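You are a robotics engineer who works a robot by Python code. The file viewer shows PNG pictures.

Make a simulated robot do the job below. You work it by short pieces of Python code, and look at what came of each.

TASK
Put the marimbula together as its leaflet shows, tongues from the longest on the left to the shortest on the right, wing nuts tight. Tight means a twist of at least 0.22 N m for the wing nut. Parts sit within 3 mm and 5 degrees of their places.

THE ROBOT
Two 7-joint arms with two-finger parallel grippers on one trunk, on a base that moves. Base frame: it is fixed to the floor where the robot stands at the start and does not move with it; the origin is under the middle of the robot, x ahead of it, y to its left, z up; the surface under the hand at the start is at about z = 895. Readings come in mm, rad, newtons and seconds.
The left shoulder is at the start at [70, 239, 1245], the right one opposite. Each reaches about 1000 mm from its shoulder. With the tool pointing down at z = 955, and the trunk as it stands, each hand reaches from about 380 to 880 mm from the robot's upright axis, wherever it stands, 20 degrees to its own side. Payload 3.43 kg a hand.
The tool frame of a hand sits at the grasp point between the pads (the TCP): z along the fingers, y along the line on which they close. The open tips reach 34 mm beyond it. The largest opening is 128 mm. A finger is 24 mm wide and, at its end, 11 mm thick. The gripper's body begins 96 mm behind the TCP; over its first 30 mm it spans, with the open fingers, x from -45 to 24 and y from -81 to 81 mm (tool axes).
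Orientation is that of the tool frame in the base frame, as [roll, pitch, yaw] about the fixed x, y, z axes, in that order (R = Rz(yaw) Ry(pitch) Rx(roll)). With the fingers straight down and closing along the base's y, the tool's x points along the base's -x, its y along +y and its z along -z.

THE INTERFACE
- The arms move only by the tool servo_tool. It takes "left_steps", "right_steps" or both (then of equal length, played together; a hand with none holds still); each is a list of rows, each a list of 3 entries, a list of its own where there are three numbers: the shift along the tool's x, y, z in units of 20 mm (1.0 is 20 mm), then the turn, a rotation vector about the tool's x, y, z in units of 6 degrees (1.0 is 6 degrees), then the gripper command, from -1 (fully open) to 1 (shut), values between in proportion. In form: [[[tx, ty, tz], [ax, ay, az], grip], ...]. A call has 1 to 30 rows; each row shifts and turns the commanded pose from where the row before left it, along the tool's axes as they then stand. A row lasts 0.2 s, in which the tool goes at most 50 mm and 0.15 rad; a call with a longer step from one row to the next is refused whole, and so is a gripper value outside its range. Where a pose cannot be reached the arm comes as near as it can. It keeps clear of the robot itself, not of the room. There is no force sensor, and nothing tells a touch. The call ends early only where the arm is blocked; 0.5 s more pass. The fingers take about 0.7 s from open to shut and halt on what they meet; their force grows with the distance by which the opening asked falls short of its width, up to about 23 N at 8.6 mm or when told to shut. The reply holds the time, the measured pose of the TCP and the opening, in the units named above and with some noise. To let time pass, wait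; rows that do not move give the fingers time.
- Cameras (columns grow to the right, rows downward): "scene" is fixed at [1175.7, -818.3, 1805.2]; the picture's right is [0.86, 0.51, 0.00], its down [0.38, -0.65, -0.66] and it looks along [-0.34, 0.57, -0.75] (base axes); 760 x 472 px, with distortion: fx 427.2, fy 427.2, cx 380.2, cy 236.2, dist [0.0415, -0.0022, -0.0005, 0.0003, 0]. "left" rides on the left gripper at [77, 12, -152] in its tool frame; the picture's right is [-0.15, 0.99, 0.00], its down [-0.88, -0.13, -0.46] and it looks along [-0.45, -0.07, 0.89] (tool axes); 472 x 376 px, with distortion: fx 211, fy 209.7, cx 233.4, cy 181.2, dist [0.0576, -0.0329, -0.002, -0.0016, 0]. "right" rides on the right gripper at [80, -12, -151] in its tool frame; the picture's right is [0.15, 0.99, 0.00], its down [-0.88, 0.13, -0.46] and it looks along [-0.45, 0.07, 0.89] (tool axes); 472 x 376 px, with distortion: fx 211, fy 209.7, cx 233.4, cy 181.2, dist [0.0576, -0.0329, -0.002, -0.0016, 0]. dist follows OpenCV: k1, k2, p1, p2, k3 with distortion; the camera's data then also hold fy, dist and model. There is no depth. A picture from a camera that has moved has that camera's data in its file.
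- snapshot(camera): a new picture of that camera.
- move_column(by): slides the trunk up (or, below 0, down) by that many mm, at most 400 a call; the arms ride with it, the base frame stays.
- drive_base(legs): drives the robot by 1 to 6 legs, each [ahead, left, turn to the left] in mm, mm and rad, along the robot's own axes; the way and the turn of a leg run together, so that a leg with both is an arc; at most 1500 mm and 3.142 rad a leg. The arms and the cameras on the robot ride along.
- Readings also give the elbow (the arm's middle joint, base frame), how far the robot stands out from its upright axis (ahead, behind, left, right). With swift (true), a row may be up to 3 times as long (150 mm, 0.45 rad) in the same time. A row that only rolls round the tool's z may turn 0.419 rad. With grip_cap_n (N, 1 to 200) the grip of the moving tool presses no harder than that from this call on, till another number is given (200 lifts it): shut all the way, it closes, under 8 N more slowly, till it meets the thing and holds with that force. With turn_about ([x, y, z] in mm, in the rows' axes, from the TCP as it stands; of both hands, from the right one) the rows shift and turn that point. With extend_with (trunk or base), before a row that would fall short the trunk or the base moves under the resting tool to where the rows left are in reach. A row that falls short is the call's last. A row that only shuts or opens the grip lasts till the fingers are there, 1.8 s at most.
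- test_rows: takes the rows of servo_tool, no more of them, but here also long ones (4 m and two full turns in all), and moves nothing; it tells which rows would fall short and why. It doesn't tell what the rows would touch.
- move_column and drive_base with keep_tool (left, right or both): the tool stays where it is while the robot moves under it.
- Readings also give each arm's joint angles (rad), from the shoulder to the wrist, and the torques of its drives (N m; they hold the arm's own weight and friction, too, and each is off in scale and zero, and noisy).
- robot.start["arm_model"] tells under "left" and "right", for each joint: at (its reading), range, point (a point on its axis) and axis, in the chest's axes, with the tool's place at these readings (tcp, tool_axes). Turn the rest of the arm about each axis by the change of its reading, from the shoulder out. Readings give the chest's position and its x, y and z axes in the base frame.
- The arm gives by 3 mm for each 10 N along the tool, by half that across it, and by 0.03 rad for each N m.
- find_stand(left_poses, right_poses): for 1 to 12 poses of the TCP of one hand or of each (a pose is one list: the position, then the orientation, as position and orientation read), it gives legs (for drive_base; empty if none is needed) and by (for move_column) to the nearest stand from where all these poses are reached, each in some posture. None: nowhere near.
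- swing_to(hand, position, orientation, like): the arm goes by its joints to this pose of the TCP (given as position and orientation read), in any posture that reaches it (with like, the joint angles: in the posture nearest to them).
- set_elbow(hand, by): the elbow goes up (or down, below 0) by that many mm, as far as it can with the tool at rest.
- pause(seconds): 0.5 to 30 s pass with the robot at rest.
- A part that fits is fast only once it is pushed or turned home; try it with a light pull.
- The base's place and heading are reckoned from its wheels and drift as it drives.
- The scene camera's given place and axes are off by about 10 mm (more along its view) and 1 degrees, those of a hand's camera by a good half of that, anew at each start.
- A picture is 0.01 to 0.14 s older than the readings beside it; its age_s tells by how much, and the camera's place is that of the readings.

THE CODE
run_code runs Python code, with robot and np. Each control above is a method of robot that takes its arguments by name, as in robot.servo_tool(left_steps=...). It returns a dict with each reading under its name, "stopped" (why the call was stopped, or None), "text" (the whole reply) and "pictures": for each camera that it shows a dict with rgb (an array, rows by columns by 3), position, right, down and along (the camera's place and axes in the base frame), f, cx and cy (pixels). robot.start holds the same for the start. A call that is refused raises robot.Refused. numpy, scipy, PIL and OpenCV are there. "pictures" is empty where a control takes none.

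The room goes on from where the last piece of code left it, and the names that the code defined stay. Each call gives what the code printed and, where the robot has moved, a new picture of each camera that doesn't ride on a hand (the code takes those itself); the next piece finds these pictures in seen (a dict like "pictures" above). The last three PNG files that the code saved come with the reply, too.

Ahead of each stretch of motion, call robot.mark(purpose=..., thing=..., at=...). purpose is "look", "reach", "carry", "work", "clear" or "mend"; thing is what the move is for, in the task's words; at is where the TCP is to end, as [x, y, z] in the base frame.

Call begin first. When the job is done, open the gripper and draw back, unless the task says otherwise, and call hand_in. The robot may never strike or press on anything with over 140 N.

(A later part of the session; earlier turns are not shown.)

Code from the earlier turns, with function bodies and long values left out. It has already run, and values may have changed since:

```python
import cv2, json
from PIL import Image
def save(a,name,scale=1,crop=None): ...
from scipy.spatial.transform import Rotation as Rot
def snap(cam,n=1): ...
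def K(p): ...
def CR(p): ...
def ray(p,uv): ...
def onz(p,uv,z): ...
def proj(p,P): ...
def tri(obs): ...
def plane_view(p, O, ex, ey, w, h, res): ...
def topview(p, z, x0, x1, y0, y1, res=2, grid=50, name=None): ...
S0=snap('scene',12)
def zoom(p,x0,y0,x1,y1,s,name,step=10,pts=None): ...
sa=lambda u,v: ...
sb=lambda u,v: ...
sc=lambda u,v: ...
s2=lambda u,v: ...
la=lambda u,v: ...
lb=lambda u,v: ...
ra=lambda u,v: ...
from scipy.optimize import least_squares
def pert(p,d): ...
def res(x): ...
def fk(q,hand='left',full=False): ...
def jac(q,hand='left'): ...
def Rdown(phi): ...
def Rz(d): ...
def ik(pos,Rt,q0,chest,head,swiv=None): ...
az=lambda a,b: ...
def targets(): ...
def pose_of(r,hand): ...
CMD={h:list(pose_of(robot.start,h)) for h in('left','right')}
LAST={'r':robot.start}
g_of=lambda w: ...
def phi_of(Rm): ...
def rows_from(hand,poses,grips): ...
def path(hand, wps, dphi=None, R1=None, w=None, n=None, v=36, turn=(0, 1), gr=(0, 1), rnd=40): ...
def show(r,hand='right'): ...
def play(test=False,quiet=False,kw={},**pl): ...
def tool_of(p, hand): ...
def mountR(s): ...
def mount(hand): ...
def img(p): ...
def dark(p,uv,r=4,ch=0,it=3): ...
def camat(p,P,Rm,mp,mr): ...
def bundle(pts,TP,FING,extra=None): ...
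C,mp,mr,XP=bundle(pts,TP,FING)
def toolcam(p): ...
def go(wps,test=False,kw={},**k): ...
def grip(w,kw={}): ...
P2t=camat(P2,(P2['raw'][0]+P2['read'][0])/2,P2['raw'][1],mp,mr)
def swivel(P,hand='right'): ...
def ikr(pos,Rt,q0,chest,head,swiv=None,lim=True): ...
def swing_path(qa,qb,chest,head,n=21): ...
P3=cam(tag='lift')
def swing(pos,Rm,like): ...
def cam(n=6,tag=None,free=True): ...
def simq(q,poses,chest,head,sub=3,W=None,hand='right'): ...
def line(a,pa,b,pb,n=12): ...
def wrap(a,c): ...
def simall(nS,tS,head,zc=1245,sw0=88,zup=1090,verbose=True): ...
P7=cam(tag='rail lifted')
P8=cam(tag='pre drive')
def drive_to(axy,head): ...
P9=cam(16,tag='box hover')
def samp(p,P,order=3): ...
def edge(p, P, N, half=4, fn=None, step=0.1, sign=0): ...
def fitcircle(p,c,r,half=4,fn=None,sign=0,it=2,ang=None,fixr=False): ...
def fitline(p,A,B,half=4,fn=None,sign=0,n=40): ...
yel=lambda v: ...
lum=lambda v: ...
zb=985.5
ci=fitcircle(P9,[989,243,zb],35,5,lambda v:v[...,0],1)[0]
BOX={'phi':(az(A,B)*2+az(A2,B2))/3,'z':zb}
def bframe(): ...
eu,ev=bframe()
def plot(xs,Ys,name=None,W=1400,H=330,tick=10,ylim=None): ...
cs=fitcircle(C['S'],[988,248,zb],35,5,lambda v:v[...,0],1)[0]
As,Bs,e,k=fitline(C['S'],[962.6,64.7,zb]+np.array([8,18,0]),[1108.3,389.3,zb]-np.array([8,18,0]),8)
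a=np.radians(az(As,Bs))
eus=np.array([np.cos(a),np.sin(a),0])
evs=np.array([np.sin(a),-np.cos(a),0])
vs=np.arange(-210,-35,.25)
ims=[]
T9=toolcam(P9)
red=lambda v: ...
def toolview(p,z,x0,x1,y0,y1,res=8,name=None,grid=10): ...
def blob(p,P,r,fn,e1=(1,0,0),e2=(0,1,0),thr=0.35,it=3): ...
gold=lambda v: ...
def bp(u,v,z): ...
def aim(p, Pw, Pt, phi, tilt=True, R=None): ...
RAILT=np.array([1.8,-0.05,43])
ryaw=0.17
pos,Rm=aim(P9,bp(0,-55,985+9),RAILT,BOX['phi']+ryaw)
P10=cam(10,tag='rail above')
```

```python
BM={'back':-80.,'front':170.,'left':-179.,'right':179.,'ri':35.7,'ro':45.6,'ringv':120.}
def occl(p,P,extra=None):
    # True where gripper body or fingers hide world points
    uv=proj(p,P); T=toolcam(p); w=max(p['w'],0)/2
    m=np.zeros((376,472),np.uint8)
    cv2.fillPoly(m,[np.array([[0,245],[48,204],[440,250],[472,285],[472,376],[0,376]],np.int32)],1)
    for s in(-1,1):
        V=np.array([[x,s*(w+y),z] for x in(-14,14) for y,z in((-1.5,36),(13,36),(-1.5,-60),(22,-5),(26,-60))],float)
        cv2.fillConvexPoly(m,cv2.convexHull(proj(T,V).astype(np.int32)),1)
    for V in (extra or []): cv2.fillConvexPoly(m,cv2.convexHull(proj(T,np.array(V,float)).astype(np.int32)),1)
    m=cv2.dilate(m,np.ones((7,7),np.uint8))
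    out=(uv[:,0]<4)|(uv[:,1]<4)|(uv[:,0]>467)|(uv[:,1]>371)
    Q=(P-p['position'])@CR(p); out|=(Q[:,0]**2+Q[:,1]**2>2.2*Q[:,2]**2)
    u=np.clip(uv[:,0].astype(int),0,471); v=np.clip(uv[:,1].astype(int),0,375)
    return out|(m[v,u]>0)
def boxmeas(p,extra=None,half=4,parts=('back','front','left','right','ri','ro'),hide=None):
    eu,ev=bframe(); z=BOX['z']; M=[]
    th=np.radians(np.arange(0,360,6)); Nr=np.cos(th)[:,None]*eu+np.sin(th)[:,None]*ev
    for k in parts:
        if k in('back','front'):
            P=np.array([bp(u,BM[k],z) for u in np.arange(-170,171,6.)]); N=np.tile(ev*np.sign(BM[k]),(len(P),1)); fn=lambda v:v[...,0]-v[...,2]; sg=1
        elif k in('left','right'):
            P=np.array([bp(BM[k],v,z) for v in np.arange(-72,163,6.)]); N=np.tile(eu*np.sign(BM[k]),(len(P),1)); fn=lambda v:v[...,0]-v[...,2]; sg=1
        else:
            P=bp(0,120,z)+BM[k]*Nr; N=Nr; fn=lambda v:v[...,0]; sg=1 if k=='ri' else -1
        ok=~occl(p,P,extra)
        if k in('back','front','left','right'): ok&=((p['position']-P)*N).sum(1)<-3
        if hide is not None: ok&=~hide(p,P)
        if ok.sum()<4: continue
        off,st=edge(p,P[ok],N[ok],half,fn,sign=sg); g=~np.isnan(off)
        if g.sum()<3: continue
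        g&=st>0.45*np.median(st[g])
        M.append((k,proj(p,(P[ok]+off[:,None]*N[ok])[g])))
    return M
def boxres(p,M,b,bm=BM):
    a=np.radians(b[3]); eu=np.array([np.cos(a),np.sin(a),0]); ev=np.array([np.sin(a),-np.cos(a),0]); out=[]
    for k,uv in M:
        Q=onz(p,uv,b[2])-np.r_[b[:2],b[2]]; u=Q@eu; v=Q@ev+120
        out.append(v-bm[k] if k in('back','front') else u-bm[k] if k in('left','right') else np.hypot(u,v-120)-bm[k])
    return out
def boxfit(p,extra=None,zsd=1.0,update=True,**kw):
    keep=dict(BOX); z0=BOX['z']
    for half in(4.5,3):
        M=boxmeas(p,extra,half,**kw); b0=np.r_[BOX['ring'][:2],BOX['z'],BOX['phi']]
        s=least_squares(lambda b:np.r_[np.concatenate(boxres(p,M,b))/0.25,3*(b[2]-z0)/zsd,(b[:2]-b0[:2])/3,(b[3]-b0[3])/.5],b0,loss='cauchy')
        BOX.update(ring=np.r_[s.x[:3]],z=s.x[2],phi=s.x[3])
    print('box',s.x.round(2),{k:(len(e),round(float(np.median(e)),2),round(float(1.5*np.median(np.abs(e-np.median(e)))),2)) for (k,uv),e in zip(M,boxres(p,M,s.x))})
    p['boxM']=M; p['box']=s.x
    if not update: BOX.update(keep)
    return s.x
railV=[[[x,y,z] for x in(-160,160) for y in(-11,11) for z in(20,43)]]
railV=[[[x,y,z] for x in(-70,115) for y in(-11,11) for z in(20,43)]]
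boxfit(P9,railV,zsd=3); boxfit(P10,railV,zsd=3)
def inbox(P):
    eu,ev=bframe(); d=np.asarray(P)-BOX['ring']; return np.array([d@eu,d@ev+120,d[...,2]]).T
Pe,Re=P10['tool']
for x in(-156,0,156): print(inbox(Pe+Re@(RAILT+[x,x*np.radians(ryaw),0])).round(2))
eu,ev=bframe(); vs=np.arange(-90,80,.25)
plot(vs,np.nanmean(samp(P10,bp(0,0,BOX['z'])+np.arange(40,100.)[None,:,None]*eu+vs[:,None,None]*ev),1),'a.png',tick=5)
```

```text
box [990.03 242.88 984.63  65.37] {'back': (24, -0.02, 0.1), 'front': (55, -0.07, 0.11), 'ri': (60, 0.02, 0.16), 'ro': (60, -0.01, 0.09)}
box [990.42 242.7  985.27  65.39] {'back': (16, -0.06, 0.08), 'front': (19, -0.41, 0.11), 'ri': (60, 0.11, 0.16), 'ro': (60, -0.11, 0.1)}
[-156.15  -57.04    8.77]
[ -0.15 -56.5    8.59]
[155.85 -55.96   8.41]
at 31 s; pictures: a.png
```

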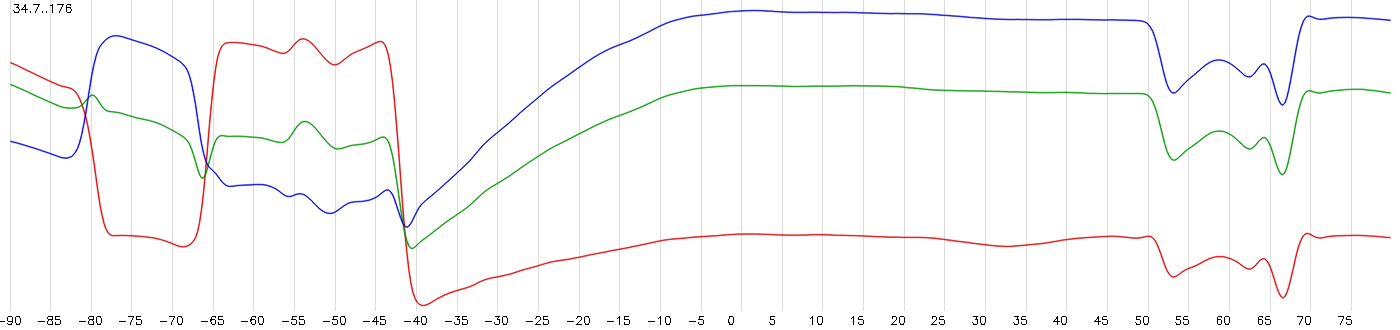

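```python
def force(r,r0):
    J=jac(np.array(r['right_joint angles']),'right'); dt=np.array(r['right_joint torques'])-np.array(r0['right_joint torques'])
    return np.linalg.lstsq(-J[:3,:6].T/1000,dt[:6],rcond=None)[0].round(1)
r0=LAST['r']
p0,R0_=CMD['right']; R1_=Rz(0.2)@R0_; p1=p0+1.5*ev+0.1*eu
poses=[(p1+[0,0,-1],R1_)]+[(p1+[0,0,-z],R1_) for z in(4,7,10,13,15.5,17)]
r=play(right=(poses,[1.]*len(poses))); print('F',force(r,r0))
P11=cam(10,tag='rail in',free=False); 
boxfit(P11,railV,zsd=3,update=False)
Pe,Re=P11['tool']; b=P11['box']; print('rail bottom rel. box top',(Pe+Re@RAILT)[2]-b[2])
Image.fromarray(np.vstack([toolview(q,25.5,-70,115,-25,25,7.5) for q in(P10,P11)])).save('a.png')
S3=snap('scene',6); zoom(S3,410,95,570,220,7,'b.png')
```

```text
t=32.3 right [ 831.3  313.3 1024.5] phi 65.55 err [ 0.  -0.7  4.1] [ 0.39  0.11 -0.32] w 19.3 stopped None
  q [1.751, 0.302, -1.785, 1.646, -1.414, 1.391, 0.295] elbow [750.4, -10.9, 1314.7] chest z 1245.9 tq [23.11, -2.14, 6.73, 0.28, -0.39, -0.24, -0.07]
F [ 0.2 -2.9  9.4]
cam-derived err [-0.9 -0.4  3.7] [ 0.42  0.08 -0.18]
box [990.07 241.7  984.33  65.31] {'back': (15, -0.08, 0.12), 'front': (15, -0.39, 0.13), 'ri': (60, 0.14, 0.17), 'ro': (60, -0.12, 0.11)}
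rail bottom rel. box top -3.0362334134081266
at 32 s; pictures: scene, a.png, b.png
```

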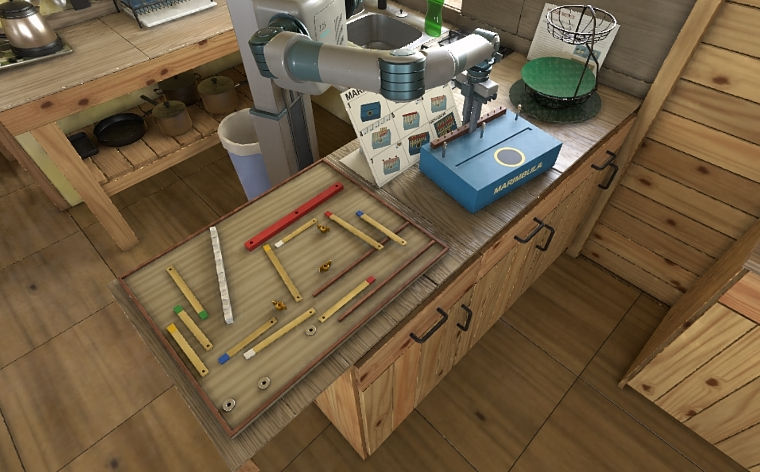

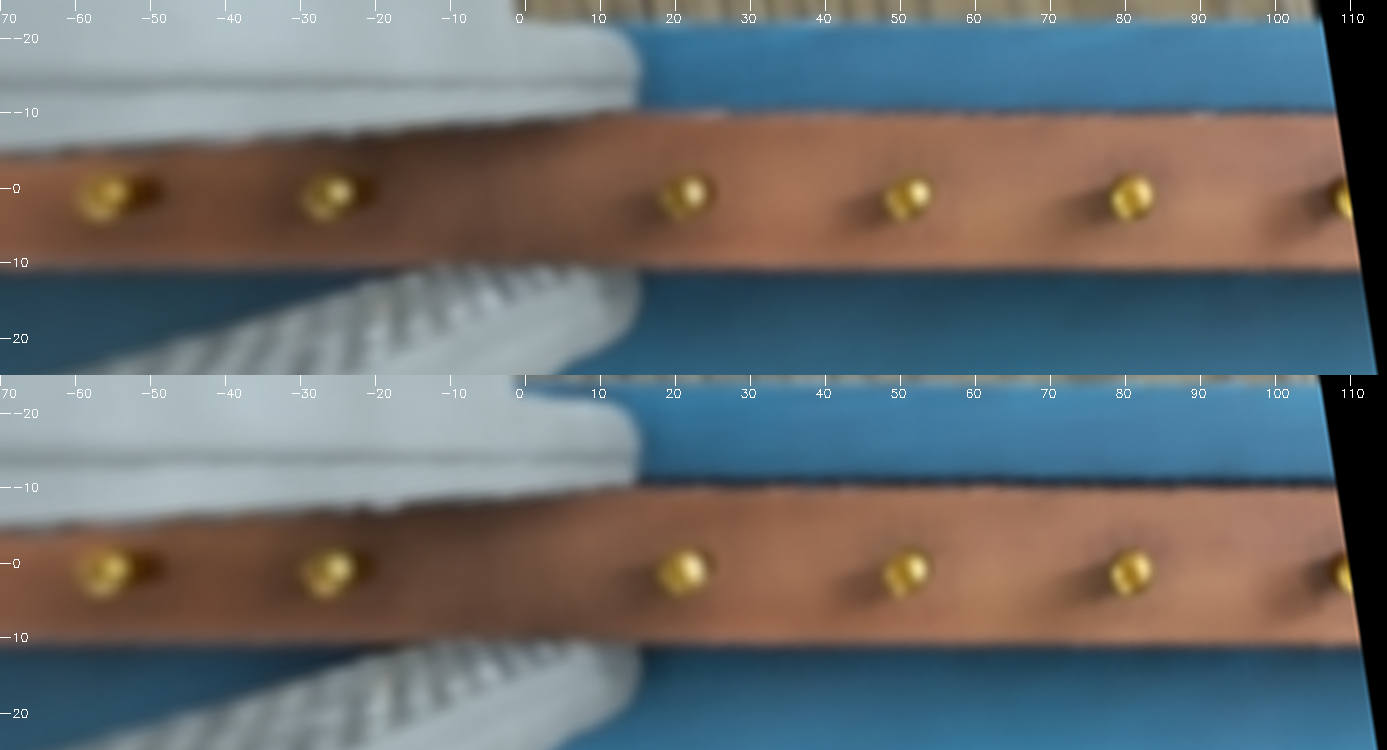

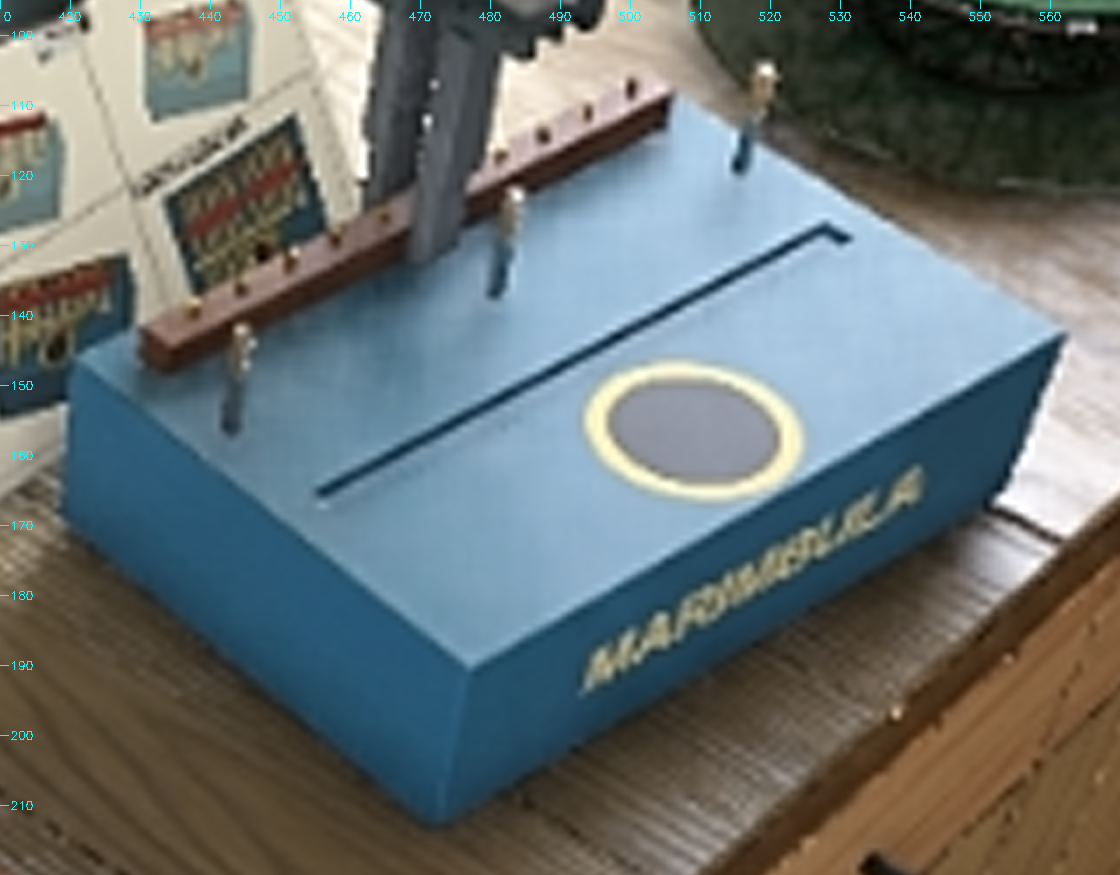

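```python
def samecam(p,ref):
    q=dict(p); q.pop('spl',None)
    for k in('position','right','down','along'): q[k]=ref[k]
    return q
S3c=samecam(S3,C['S']); S0c=samecam(S0,C['S'])
# rail on tray at start: profile in the vertical plane of its front face
d=XP['pin10']-XP['pin1']; d[2]=0; d/=np.linalg.norm(d); nrm=np.array([d[1],-d[0],0]); c0=(XP['pin1']+XP['pin10'])/2
zs=np.arange(885,960,.25); us=np.r_[np.arange(-15,15,1.)]
def prof(p,c0,d,nrm,zs,us,off=10): return np.nanmean(samp(p,np.r_[c0[:2],0]+off*nrm+us[None,:,None]*d+zs[:,None,None]*np.array([0,0,1.])),1)
i1=plot(zs,prof(S0c,c0,d,nrm,zs,np.arange(-140,140,1.)),tick=5,H=280)
c1=cs-175*evs; zs2=zs+80
i2=plot(zs2,prof(S3c,c1,eus,evs,zs2,np.arange(-110,-45,1.)),tick=5,H=280)
i3=plot(zs2,prof(S3c,c1,eus,evs,zs2,np.arange(70,140,1.)),tick=5,H=280)
i4=plot(zs2,prof(S0c,c1,eus,evs,zs2,np.arange(-110,140,1.)),tick=5,H=200)
Image.fromarray(np.vstack([i1,i2,i3,i4])).save('a.png')
Image.fromarray(np.vstack([plane_view(q,cs-190*eus-230*evs,eus,evs,400,110,3.4) for q in(S0c,S3c)])).save('b.png')
```

```text
at 32 s; pictures: a.png, b.png
```

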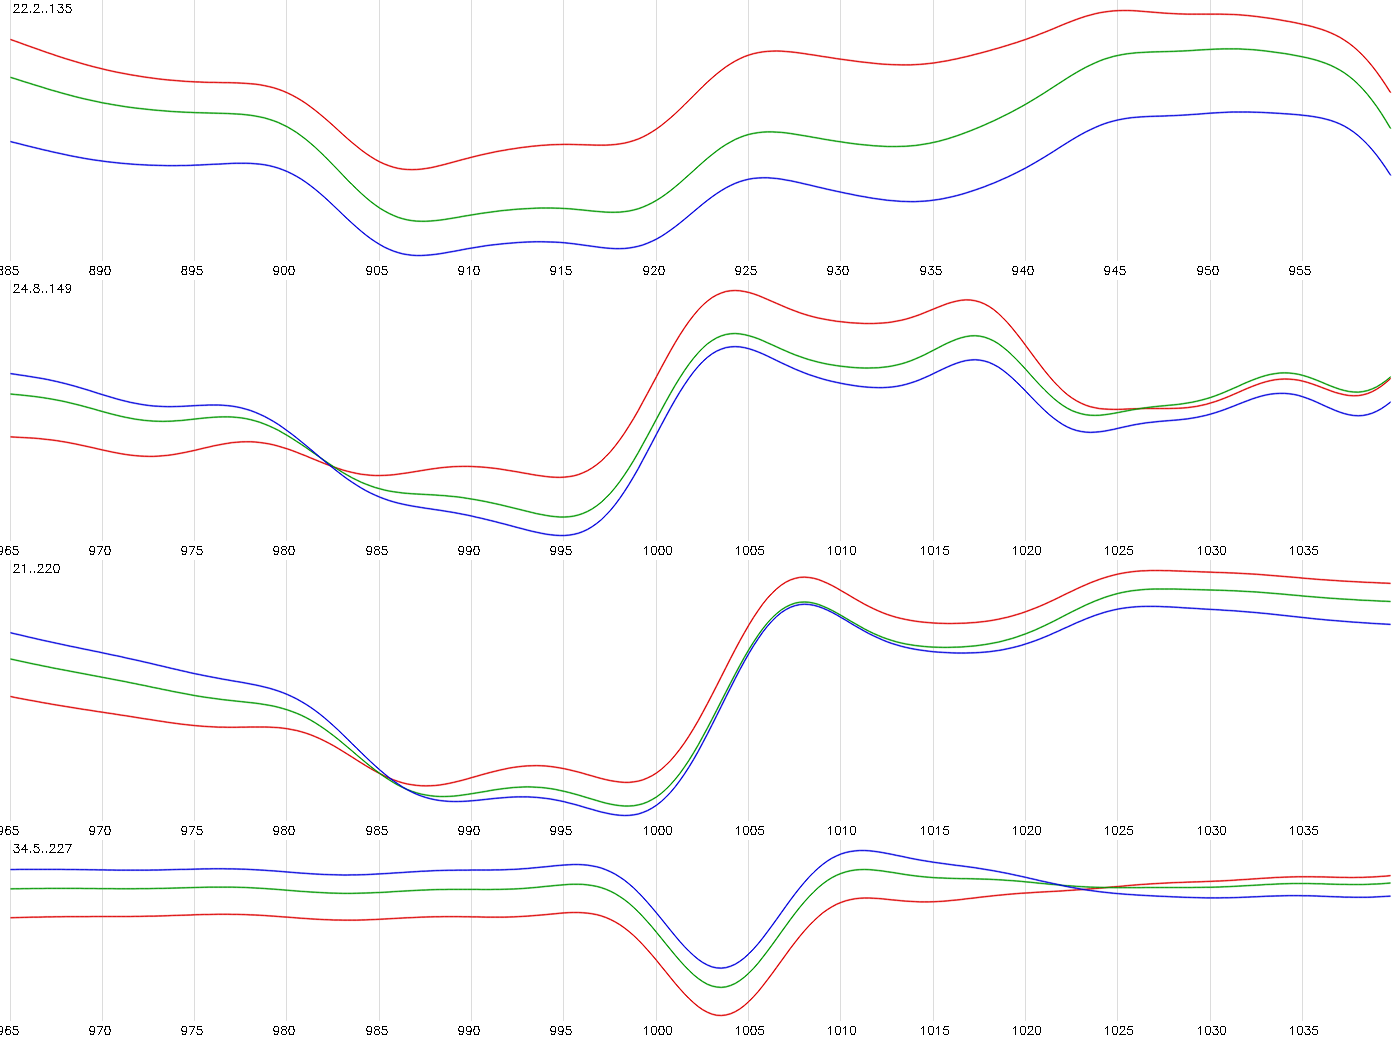

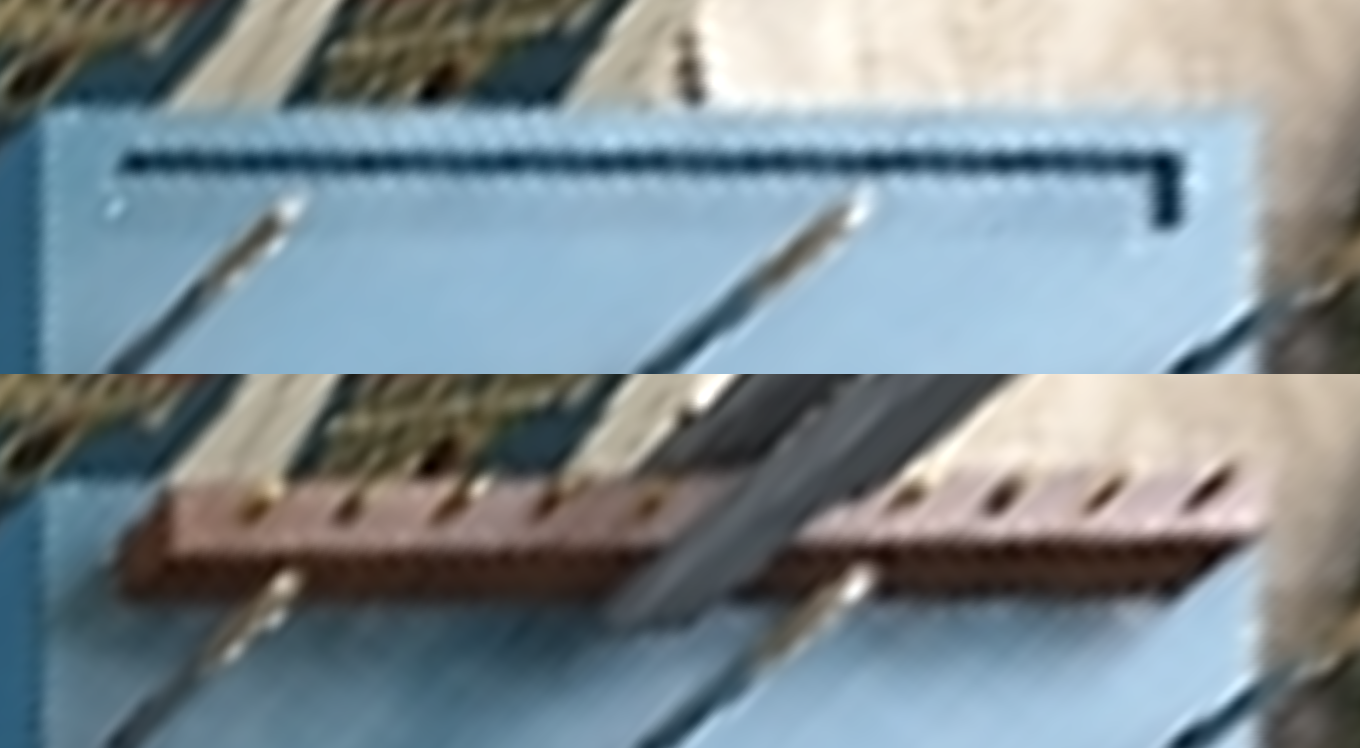

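```python
for p in(P10,P11):
    BOX.update(ring=p['box'][:3].copy(),z=p['box'][2],phi=p['box'][3]); Pe,Re=p['tool']
    T=toolcam(p); pins=np.array([blob(T,[x,0,15.5],5.5,gold)[0] for x in(-50,-22,22,50,78)])
    print(pins[:,0].round(2),inbox(Pe+pins@Re.T).round(2).tolist())
    print([inbox(Pe+Re@(RAILT+[x,x*np.radians(ryaw),0])).round(2).tolist() for x in(-155,155)])
eu,ev=bframe()
ims=[]
for p in(P9,P10,P11):
    BOX.update(ring=p['box'][:3].copy(),z=p['box'][2],phi=p['box'][3]); eu,ev=bframe()
    im=np.ascontiguousarray(plane_view(p,bp(-50,-20,BOX['z']),eu,ev,70,50,6)); cv2.circle(im,(300,120),24,(255,0,255),1); ims.append(im)
Image.fromarray(np.hstack(ims)).save('a.png')
us=np.arange(-200,200,.25); ims=[]
def uprof(q,v0,v1,z): return np.nanmean(samp(q,np.r_[cs[:2],z]+us[:,None,None]*eus+(np.arange(v0,v1,.5)-120)[None,:,None]*evs),1)
ims=[plot(us,uprof(S0c,-58,-48,985.5),H=220),plot(us,uprof(S0c,-64,-60,985.5),H=220),plot(us,uprof(S3c,-60,-50,1000),H=220),plot(us,uprof(S3c,-60,-50,1006),H=220)]
Image.fromarray(np.vstack(ims)).save('b.png')
```

```text
[-48.74 -20.56  24.29  52.08  80.15] [[-50.65, -56.24, 36.15], [-22.48, -56.11, 36.11], [22.37, -56.2, 36.06], [50.17, -55.94, 36.03], [78.23, -55.79, 36.0]]
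[[-155.15, -57.04, 8.77], [154.85, -55.96, 8.41]]
[-48.53 -20.54  23.78  51.8   80.1 ] [[-49.78, -54.26, 24.14], [-21.78, -54.04, 24.32], [22.53, -54.38, 24.6], [50.55, -54.42, 24.78], [78.85, -54.47, 24.96]]
[[-154.27, -54.37, -4.03], [155.72, -55.08, -2.05]]
at 32 s; pictures: a.png, b.png
```

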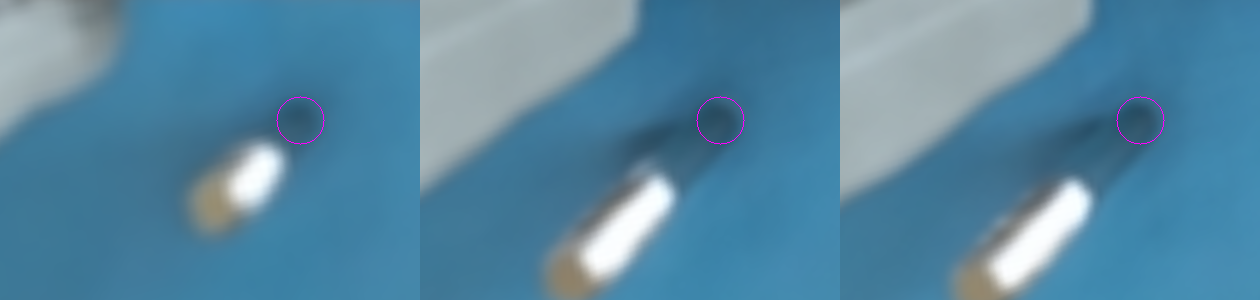

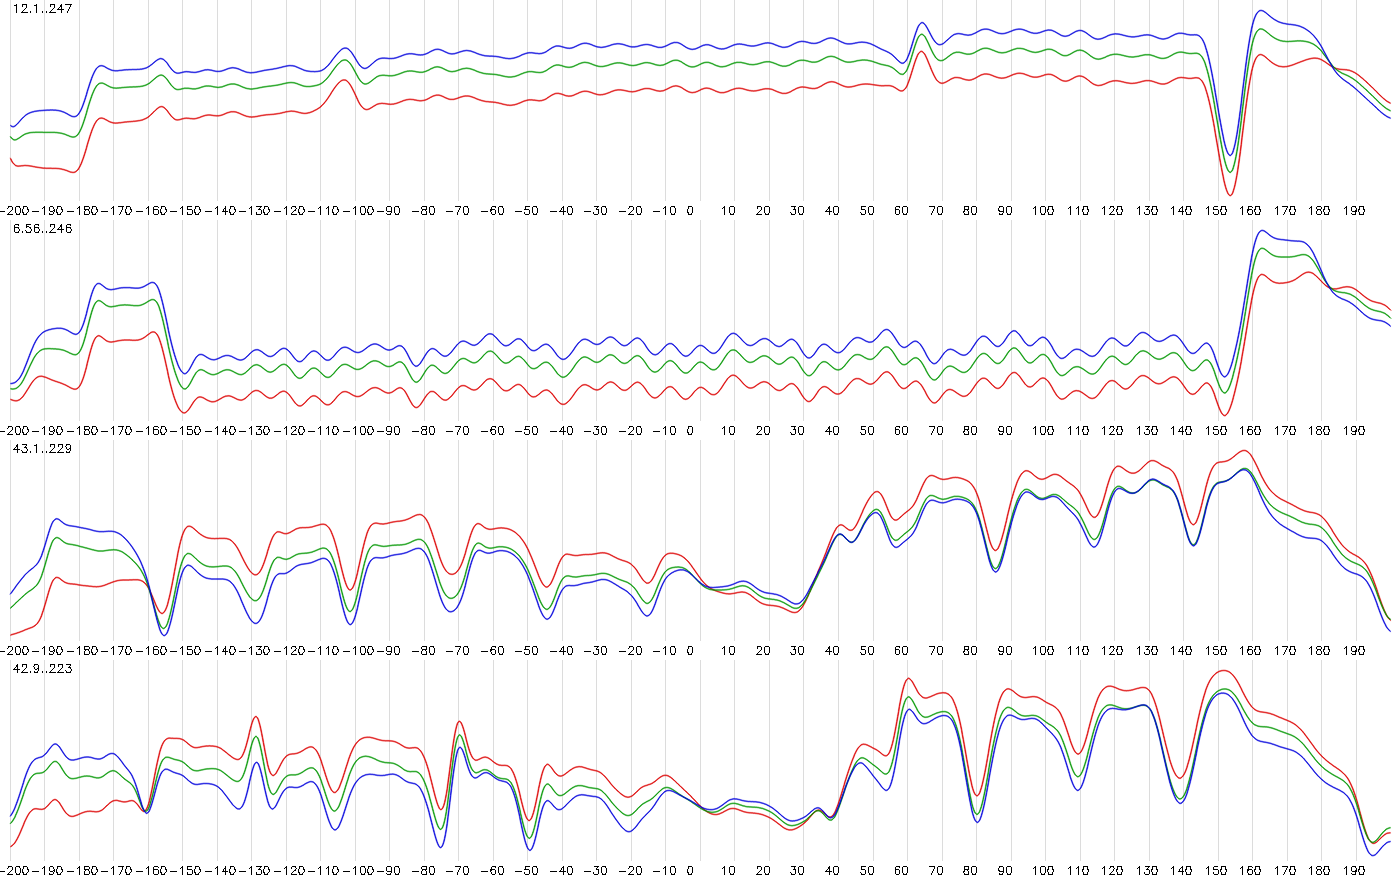

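```python
robot.mark(purpose='work',thing='pin rail (back bridge)',at=[830,312,1020])
p0,R0_=CMD['right']
seq=[(0,2.5),(-1.2,2.5),(-2.4,2.5),(-2.4,0.5),(-2.0,-1.0),(-1.6,-1.5)]
r=play(right=([(p0+u*eu+[0,0,z],R0_) for u,z in seq],[1.]*len(seq))); print('F',force(r,r0))
P12=cam(10,tag='rail in2',free=False); boxfit(P12,railV,zsd=3)
Pe,Re=P12['tool']; T=toolcam(P12); pins=np.array([blob(T,[x,0,15.5],5.5,gold)[0] for x in(-50,-22,22,50,78)])
print(pins[:,0].round(2),inbox(Pe+pins@Re.T).round(2).tolist())
S4=samecam(snap('scene',6),C['S'])
i2=plot(zs2,prof(S4,c1,eus,evs,zs2,np.arange(-110,-45,1.)),tick=5,H=220,W=1360); i3=plot(zs2,prof(S4,c1,eus,evs,zs2,np.arange(70,140,1.)),tick=5,H=220,W=1360)
Image.fromarray(np.vstack([plane_view(S4,cs-190*eus-230*evs,eus,evs,400,110,3.4),i2,i3])).save('b.png')
```

```text
t=33.7 right [ 831.3  313.4 1024.4] phi 65.55 err [0.7 0.9 5.5] [ 0.23  0.18 -0.32] w 19.3 stopped None
  q [1.751, 0.304, -1.785, 1.648, -1.414, 1.393, 0.297] elbow [750.4, -10.9, 1314.7] chest z 1244.9 tq [19.08, -0.82, 3.3, 1.35, 0.21, 0.86, 0.02]
F [ 3.3  1.4 15.5]
cam-derived err [-0.5  0.4  4.5] [ 0.24  0.02 -0.13]
box [989.94 241.49 984.11  65.3 ] {'back': (15, -0.08, 0.07), 'front': (15, -0.28, 0.18), 'ri': (60, 0.14, 0.15), 'ro': (60, -0.13, 0.14)}
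[-48.47 -20.66  23.97  51.85  80.07] [[-49.85, -54.18, 24.09], [-22.04, -54.17, 24.2], [22.59, -54.5, 24.36], [50.46, -54.39, 24.47], [78.69, -54.49, 24.57]]
at 34 s; pictures: scene, b.png
```

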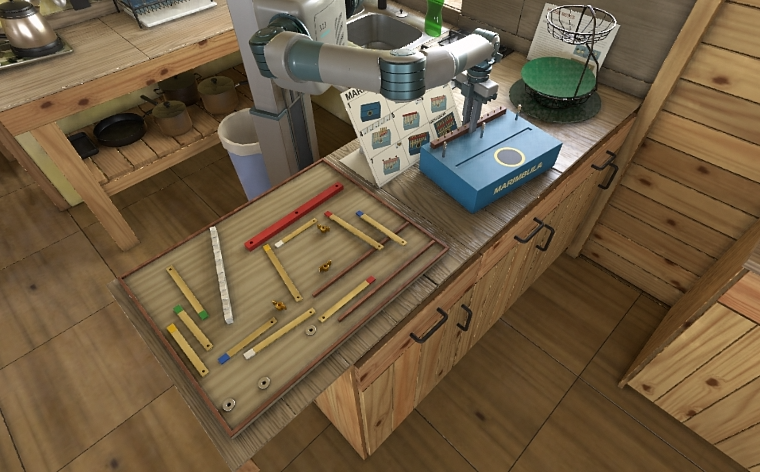

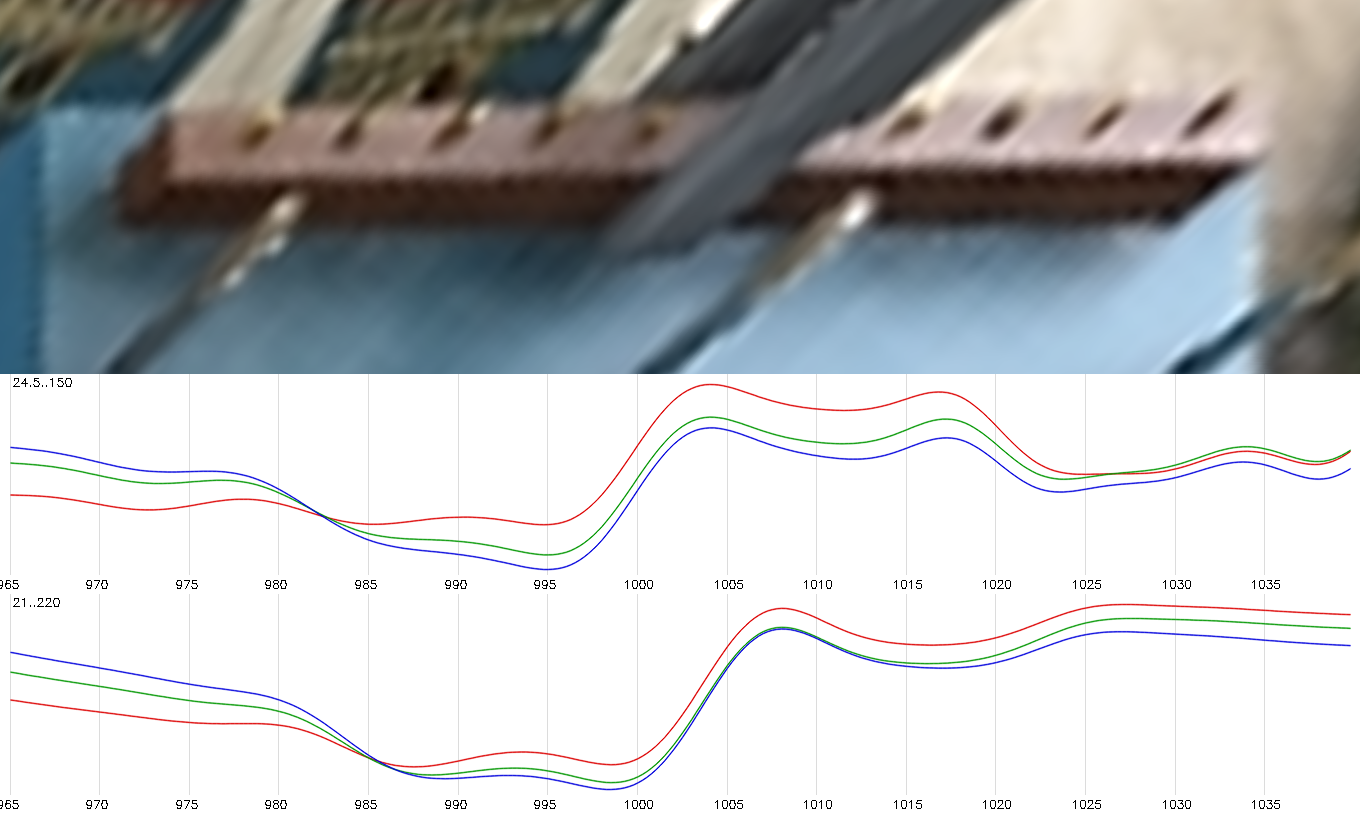

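```python
p0,R0_=CMD['right']
seq=[(0.6,3.5),(0.6,6.2),(0,6.2),(-1.0,6.2),(-1.5,6.2),(-1.5,6.2)]
r=play(right=([(p0+u*eu+[0,0,z],R0_) for u,z in seq],[1.]*len(seq))); print('F',force(r,r0))
P13=cam(10,tag='rail in3',free=False); boxfit(P13,railV,zsd=3)
Pe,Re=P13['tool']; T=toolcam(P13); pins=np.array([blob(T,[x,0,15.5],5.5,gold)[0] for x in(-50,-22,22,50,78)])
print(pins[:,0].round(2),inbox(Pe+pins@Re.T).round(2).tolist())
```

```text
t=35.0 right [ 830.7  312.8 1023.8] phi 65.55 err [ 0.7  1.7 -1.3] [ 0.18  0.2  -0.32] w 19.3 stopped None
  q [1.751, 0.305, -1.785, 1.653, -1.412, 1.396, 0.298] elbow [750.0, -14.9, 1314.9] chest z 1246.9 tq [26.88, -0.18, 8.05, -0.06, -0.12, 0.66, -0.12]
F [1.7 1.2 1.8]
cam-derived err [ 0.5 -1.  -2.1] [ 0.2   0.07 -0.28]
box [990.54 241.5  983.7   65.29] {'back': (15, -0.08, 0.1), 'front': (15, -0.43, 0.17), 'ri': (60, 0.16, 0.17), 'ro': (60, -0.12, 0.15)}
[-48.53 -20.71  23.92  51.77  80.18] [[-51.8, -54.23, 24.05], [-23.98, -54.13, 24.12], [20.65, -54.4, 24.24], [48.5, -54.25, 24.31], [76.91, -54.3, 24.39]]
at 35 s; pictures: scene
```

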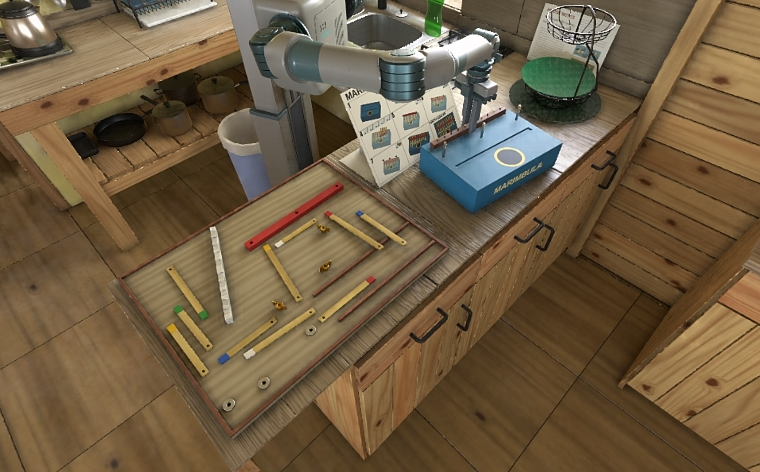

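```python
p0,R0_=CMD['right']
seq=[(0.3,-2),(0.5,-4),(0.5,-6),(0.5,-7.5)]
r=play(right=([(p0+u*eu+[0,0,z],R0_) for u,z in seq],[1.]*len(seq))); print('F',force(r,r0))
P14=cam(10,tag='rail in4',free=False); boxfit(P14,railV,zsd=3)
Pe,Re=P14['tool']; T=toolcam(P14); pins=np.array([blob(T,[x,0,15.5],5.5,gold)[0] for x in(-50,-22,22,50,78)])
print(pins[:,0].round(2),inbox(Pe+pins@Re.T).round(2).tolist(),'tcp above box',Pe[2]-BOX['z'])
S4=samecam(snap('scene',6),C['S'])
i2=plot(zs2,prof(S4,c1,eus,evs,zs2,np.arange(-110,-45,1.)),tick=5,H=220,W=1360); i3=plot(zs2,prof(S4,c1,eus,evs,zs2,np.arange(70,140,1.)),tick=5,H=220,W=1360)
Image.fromarray(np.vstack([plane_view(S4,cs-190*eus-230*evs,eus,evs,400,110,3.4),i2,i3])).save('b.png')
```

```text
t=36.0 right [ 830.6  312.8 1023.8] phi 65.55 err [0.4 1.2 6.2] [ 0.18  0.2  -0.32] w 19.3 stopped None
  q [1.749, 0.305, -1.785, 1.648, -1.414, 1.396, 0.297] elbow [753.2, -15.1, 1313.9] chest z 1245.8 tq [18.4, -2.49, 3.79, 0.96, 0.06, 0.35, 0.04]
F [ 1.7 -2.2 17.3]
cam-derived err [ 0.2 -1.4  5.3] [ 0.18  0.04 -0.28]
box [990.48 241.5  983.62  65.29] {'back': (15, -0.08, 0.09), 'front': (15, -0.37, 0.1), 'ri': (60, 0.16, 0.18), 'ro': (60, -0.12, 0.14)}
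[-48.67 -20.72  23.92  51.72  80.18] [[-51.93, -54.23, 24.09], [-23.98, -54.14, 24.17], [20.67, -54.38, 24.28], [48.47, -54.24, 24.35], [76.93, -54.31, 24.42]] tcp above box 39.7178715126355
at 36 s; pictures: scene, b.png
```

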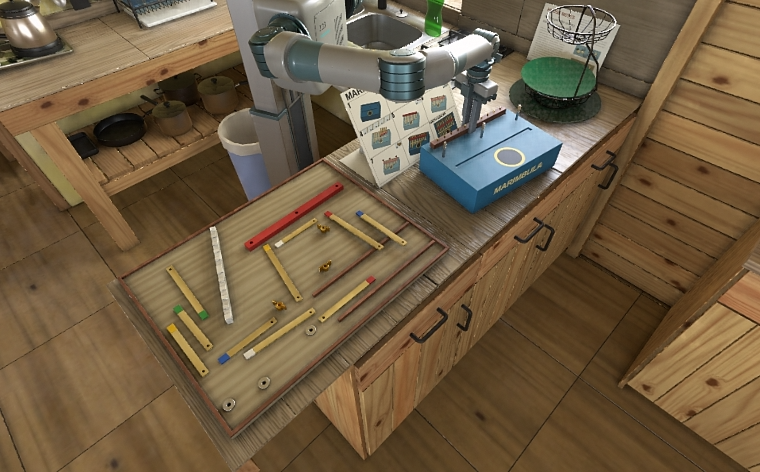

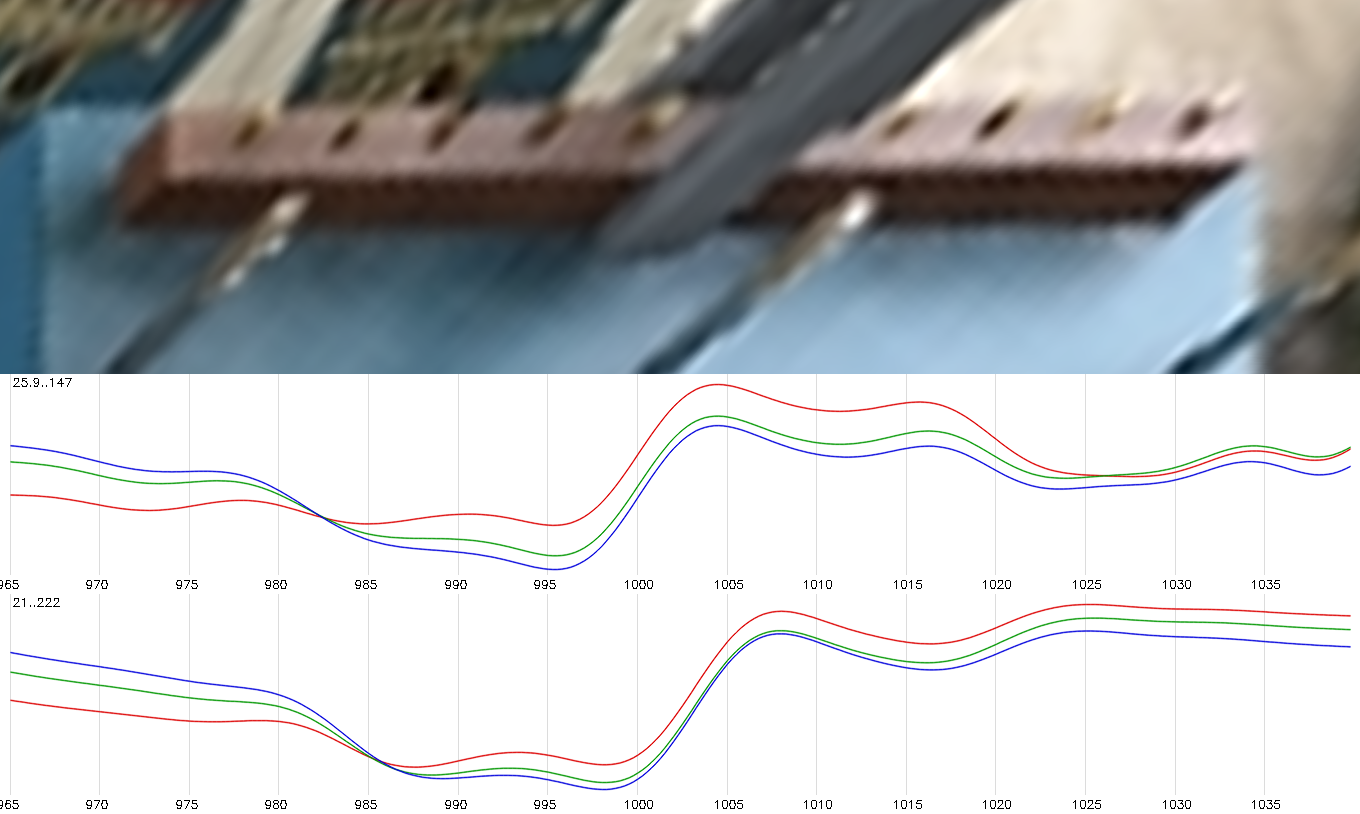

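```python
ys=np.arange(-26,20,.1); ims=[]
for p in(P7,P10,P11,P14):
    T=toolcam(p); o=[]
    for x0,x1 in((18,45),(45,75),(75,104)):
        a1=fitline(T,[x0,-10,22],[x1,-10,22],2.5,lambda v:v[...,0]-v[...,2],1); a2=fitline(T,[x0,10,22],[x1,10,22],2.5,lambda v:v[...,0]-v[...,2],-1)
        o.append((round((a1[0][1]+a1[1][1])/2,2),round((a2[0][1]+a2[1][1])/2,2)))
    a3=fitline(T,[-62,10,22],[-35,10,22],2.5,lambda v:v[...,0]-v[...,2],-1)
    print(p['tag'],np.array(o).tolist(),round((a3[0][1]+a3[1][1])/2,2))
for x0,x1 in((18,40),(88,106)):
    T=toolcam(P14); ims.append(plot(ys,np.nanmean(samp(T,np.array([0,0,39.7])+np.arange(x0,x1,1.)[None,:,None]*np.array([1,0,0])+ys[:,None,None]*np.array([0,1,0])),1),tick=2,H=220))
Image.fromarray(np.vstack(ims)).save('a.png')
print('end',onz(P2t,(283,0.8),923),onz(P2t,(280.6,33.5),929),onz(P2t,(271.3,79),929))
zoom(P3,195,120,260,215,10,'b.png')
print(onz(P3,np.array([(441,378),(444,358),(449,322)])/2-.25,923),onz(P3,np.array([(444,358),(449,322)])/2-.25,928))
Image.fromarray(np.vstack([zoom(q,420,100,515,160,12,None,0) for q in(S0,S4)])).save('c.png')
```

```text
rail lifted [[-9.64, 9.97], [-9.65, 10.19], [-9.72, 10.27]] 8.62
rail above [[-10.18, 10.43], [-10.15, 10.46], [-10.14, 10.55]] 10.28
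rail in [[-10.58, 10.49], [-10.62, 10.52], [-10.53, 10.61]] 10.33
rail in4 [[-10.61, 10.49], [-10.63, 10.55], [-10.56, 10.64]] 10.33
end [485.112 -66.938 923.   ] [481.793 -85.327 929.   ] [ 474.354 -112.376  929.   ]
[[ 404.826 -364.369  923.   ]
 [ 409.65  -347.713  923.   ]
 [ 417.488 -319.702  923.   ]] [[ 410.281 -345.261  928.   ]
 [ 417.979 -317.751  928.   ]]
at 36 s; pictures: a.png, b.png, c.png
```

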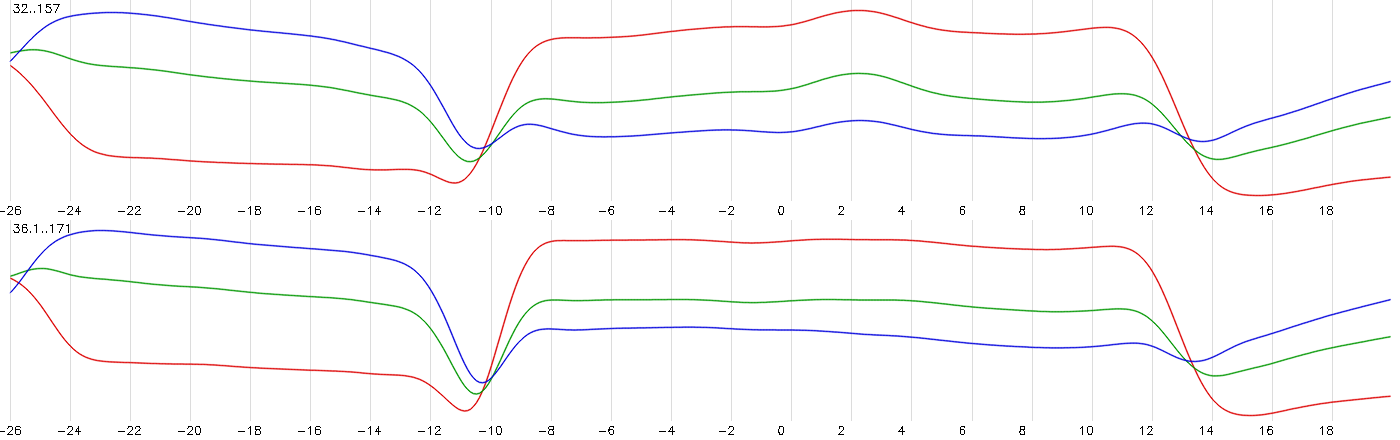

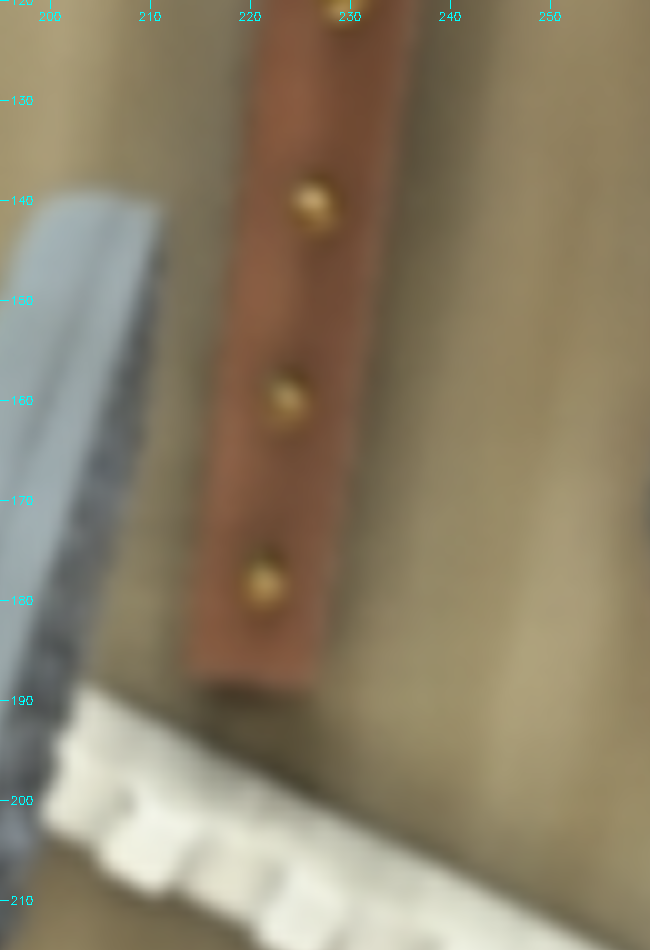

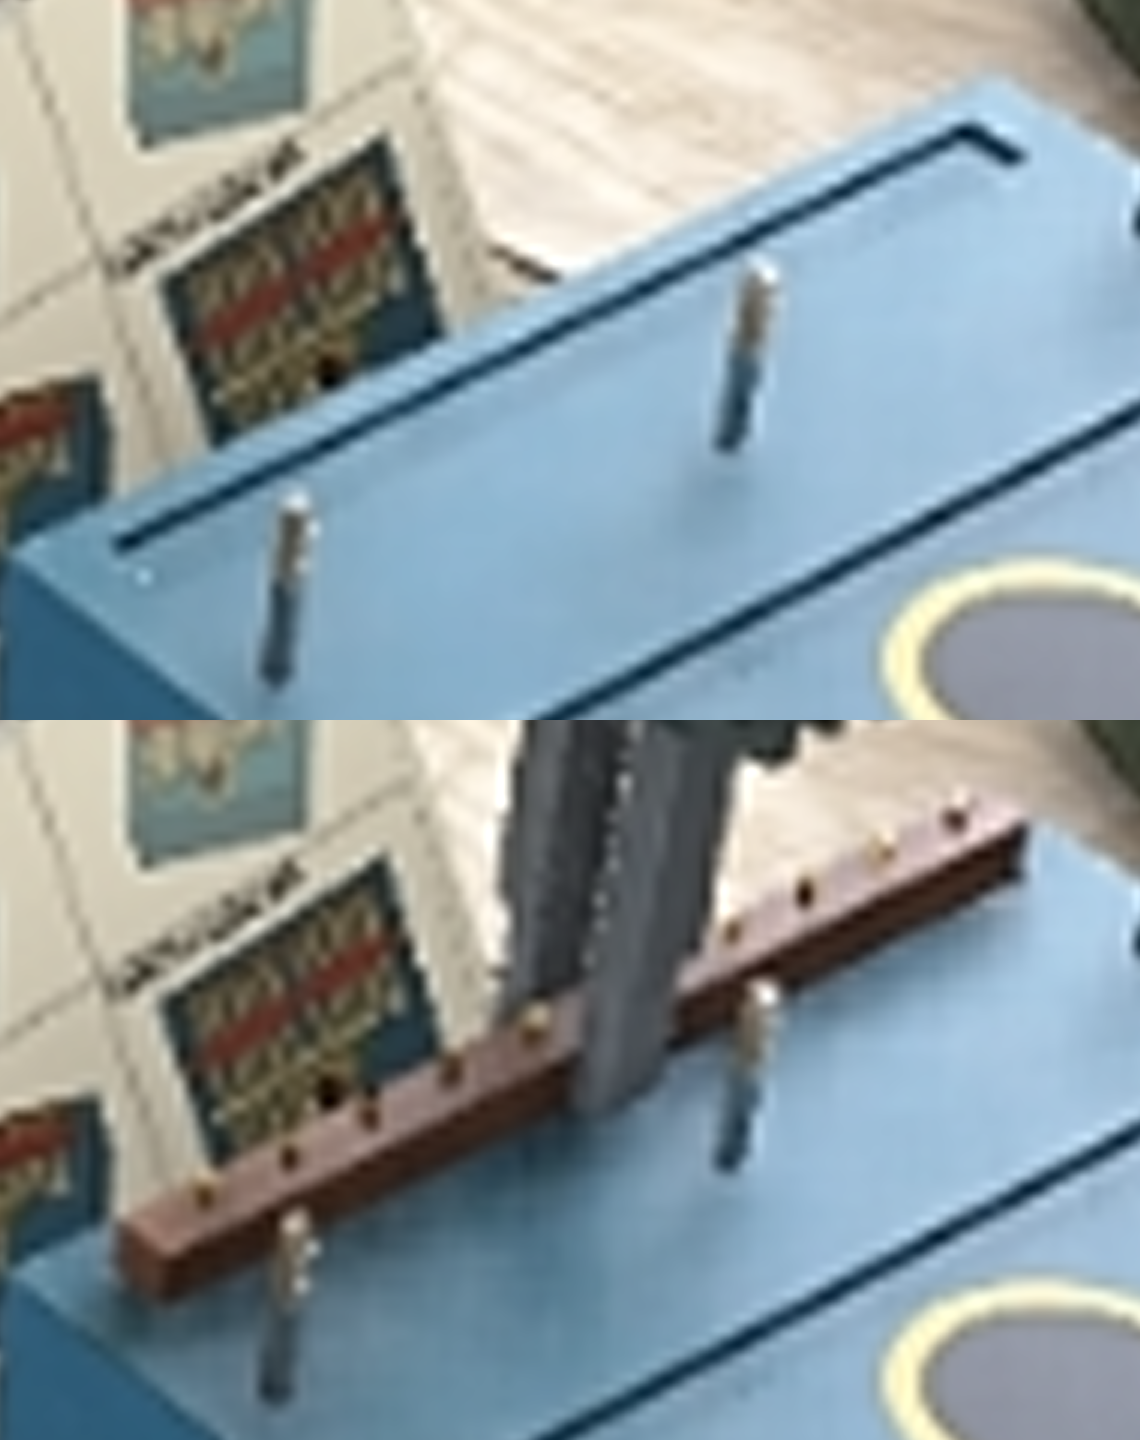

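```python
S4=samecam(snap('scene',20),C['S'])
def mid(zs,y,a,b):
    m=(zs>=a)&(zs<=b); g=np.abs(np.gradient(y))[m]; w=np.clip(g-.5*g.max(),0,None); return (w*zs[m]).sum()/w.sum()
for u0 in(-150,-105,-80,-55,70,95,120):
    y=prof(S4,c1,eus,evs,zs2,np.arange(u0,u0+26,.5)); y0=prof(S0c,c1,eus,evs,zs2,np.arange(u0,u0+26,.5))
    print(u0+13,'bottom %.1f top %.1f'%(mid(zs2,y[:,2],975,990),mid(zs2,y[:,0],994,1009)),'| empty groove wall %.1f %.1f'%(mid(zs2,y0[:,2],996,1003.4),mid(zs2,y0[:,2],1003.4,1011)))
for u0 in(-145,-90,-30,30,90,115):
    y=prof(S0c,c0,d,nrm,zs,np.arange(u0,u0+26,.5)); print('tray',u0+13,'bottom %.1f top %.1f'%(mid(zs,y[:,1],896,910),mid(zs,y[:,0],915,928)))
Image.fromarray(np.vstack([plane_view(S4,np.r_[(c1+10*evs-170*eus)[:2],1030],eus,[0,0,-1],340,60,4),plane_view(S0c,np.r_[(c0+10*nrm-170*d)[:2],950],d,[0,0,-1],340,60,4)])).save('a.png')
```

```text
-137 bottom 982.4 top 998.9 | empty groove wall 1000.5 1006.7
-92 bottom 981.3 top 999.9 | empty groove wall 1000.4 1006.7
-67 bottom 982.5 top 1000.2 | empty groove wall 1000.4 1006.7
-42 bottom 982.4 top 1000.6 | empty groove wall 1000.4 1006.8
83 bottom 983.1 top 1002.8 | empty groove wall 1000.4 1006.9
108 bottom 983.9 top 1003.2 | empty groove wall 1000.4 1007.0
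133 bottom 984.3 top 1003.5 | empty groove wall 1000.1 1005.7
tray -132 bottom 902.7 top 920.9
tray -77 bottom 902.8 top 921.2
tray -17 bottom 902.6 top 921.8
tray 43 bottom 902.6 top 922.0
tray 103 bottom 902.9 top 922.5
tray 128 bottom 902.7 top 922.4
at 36 s; pictures: a.png
```

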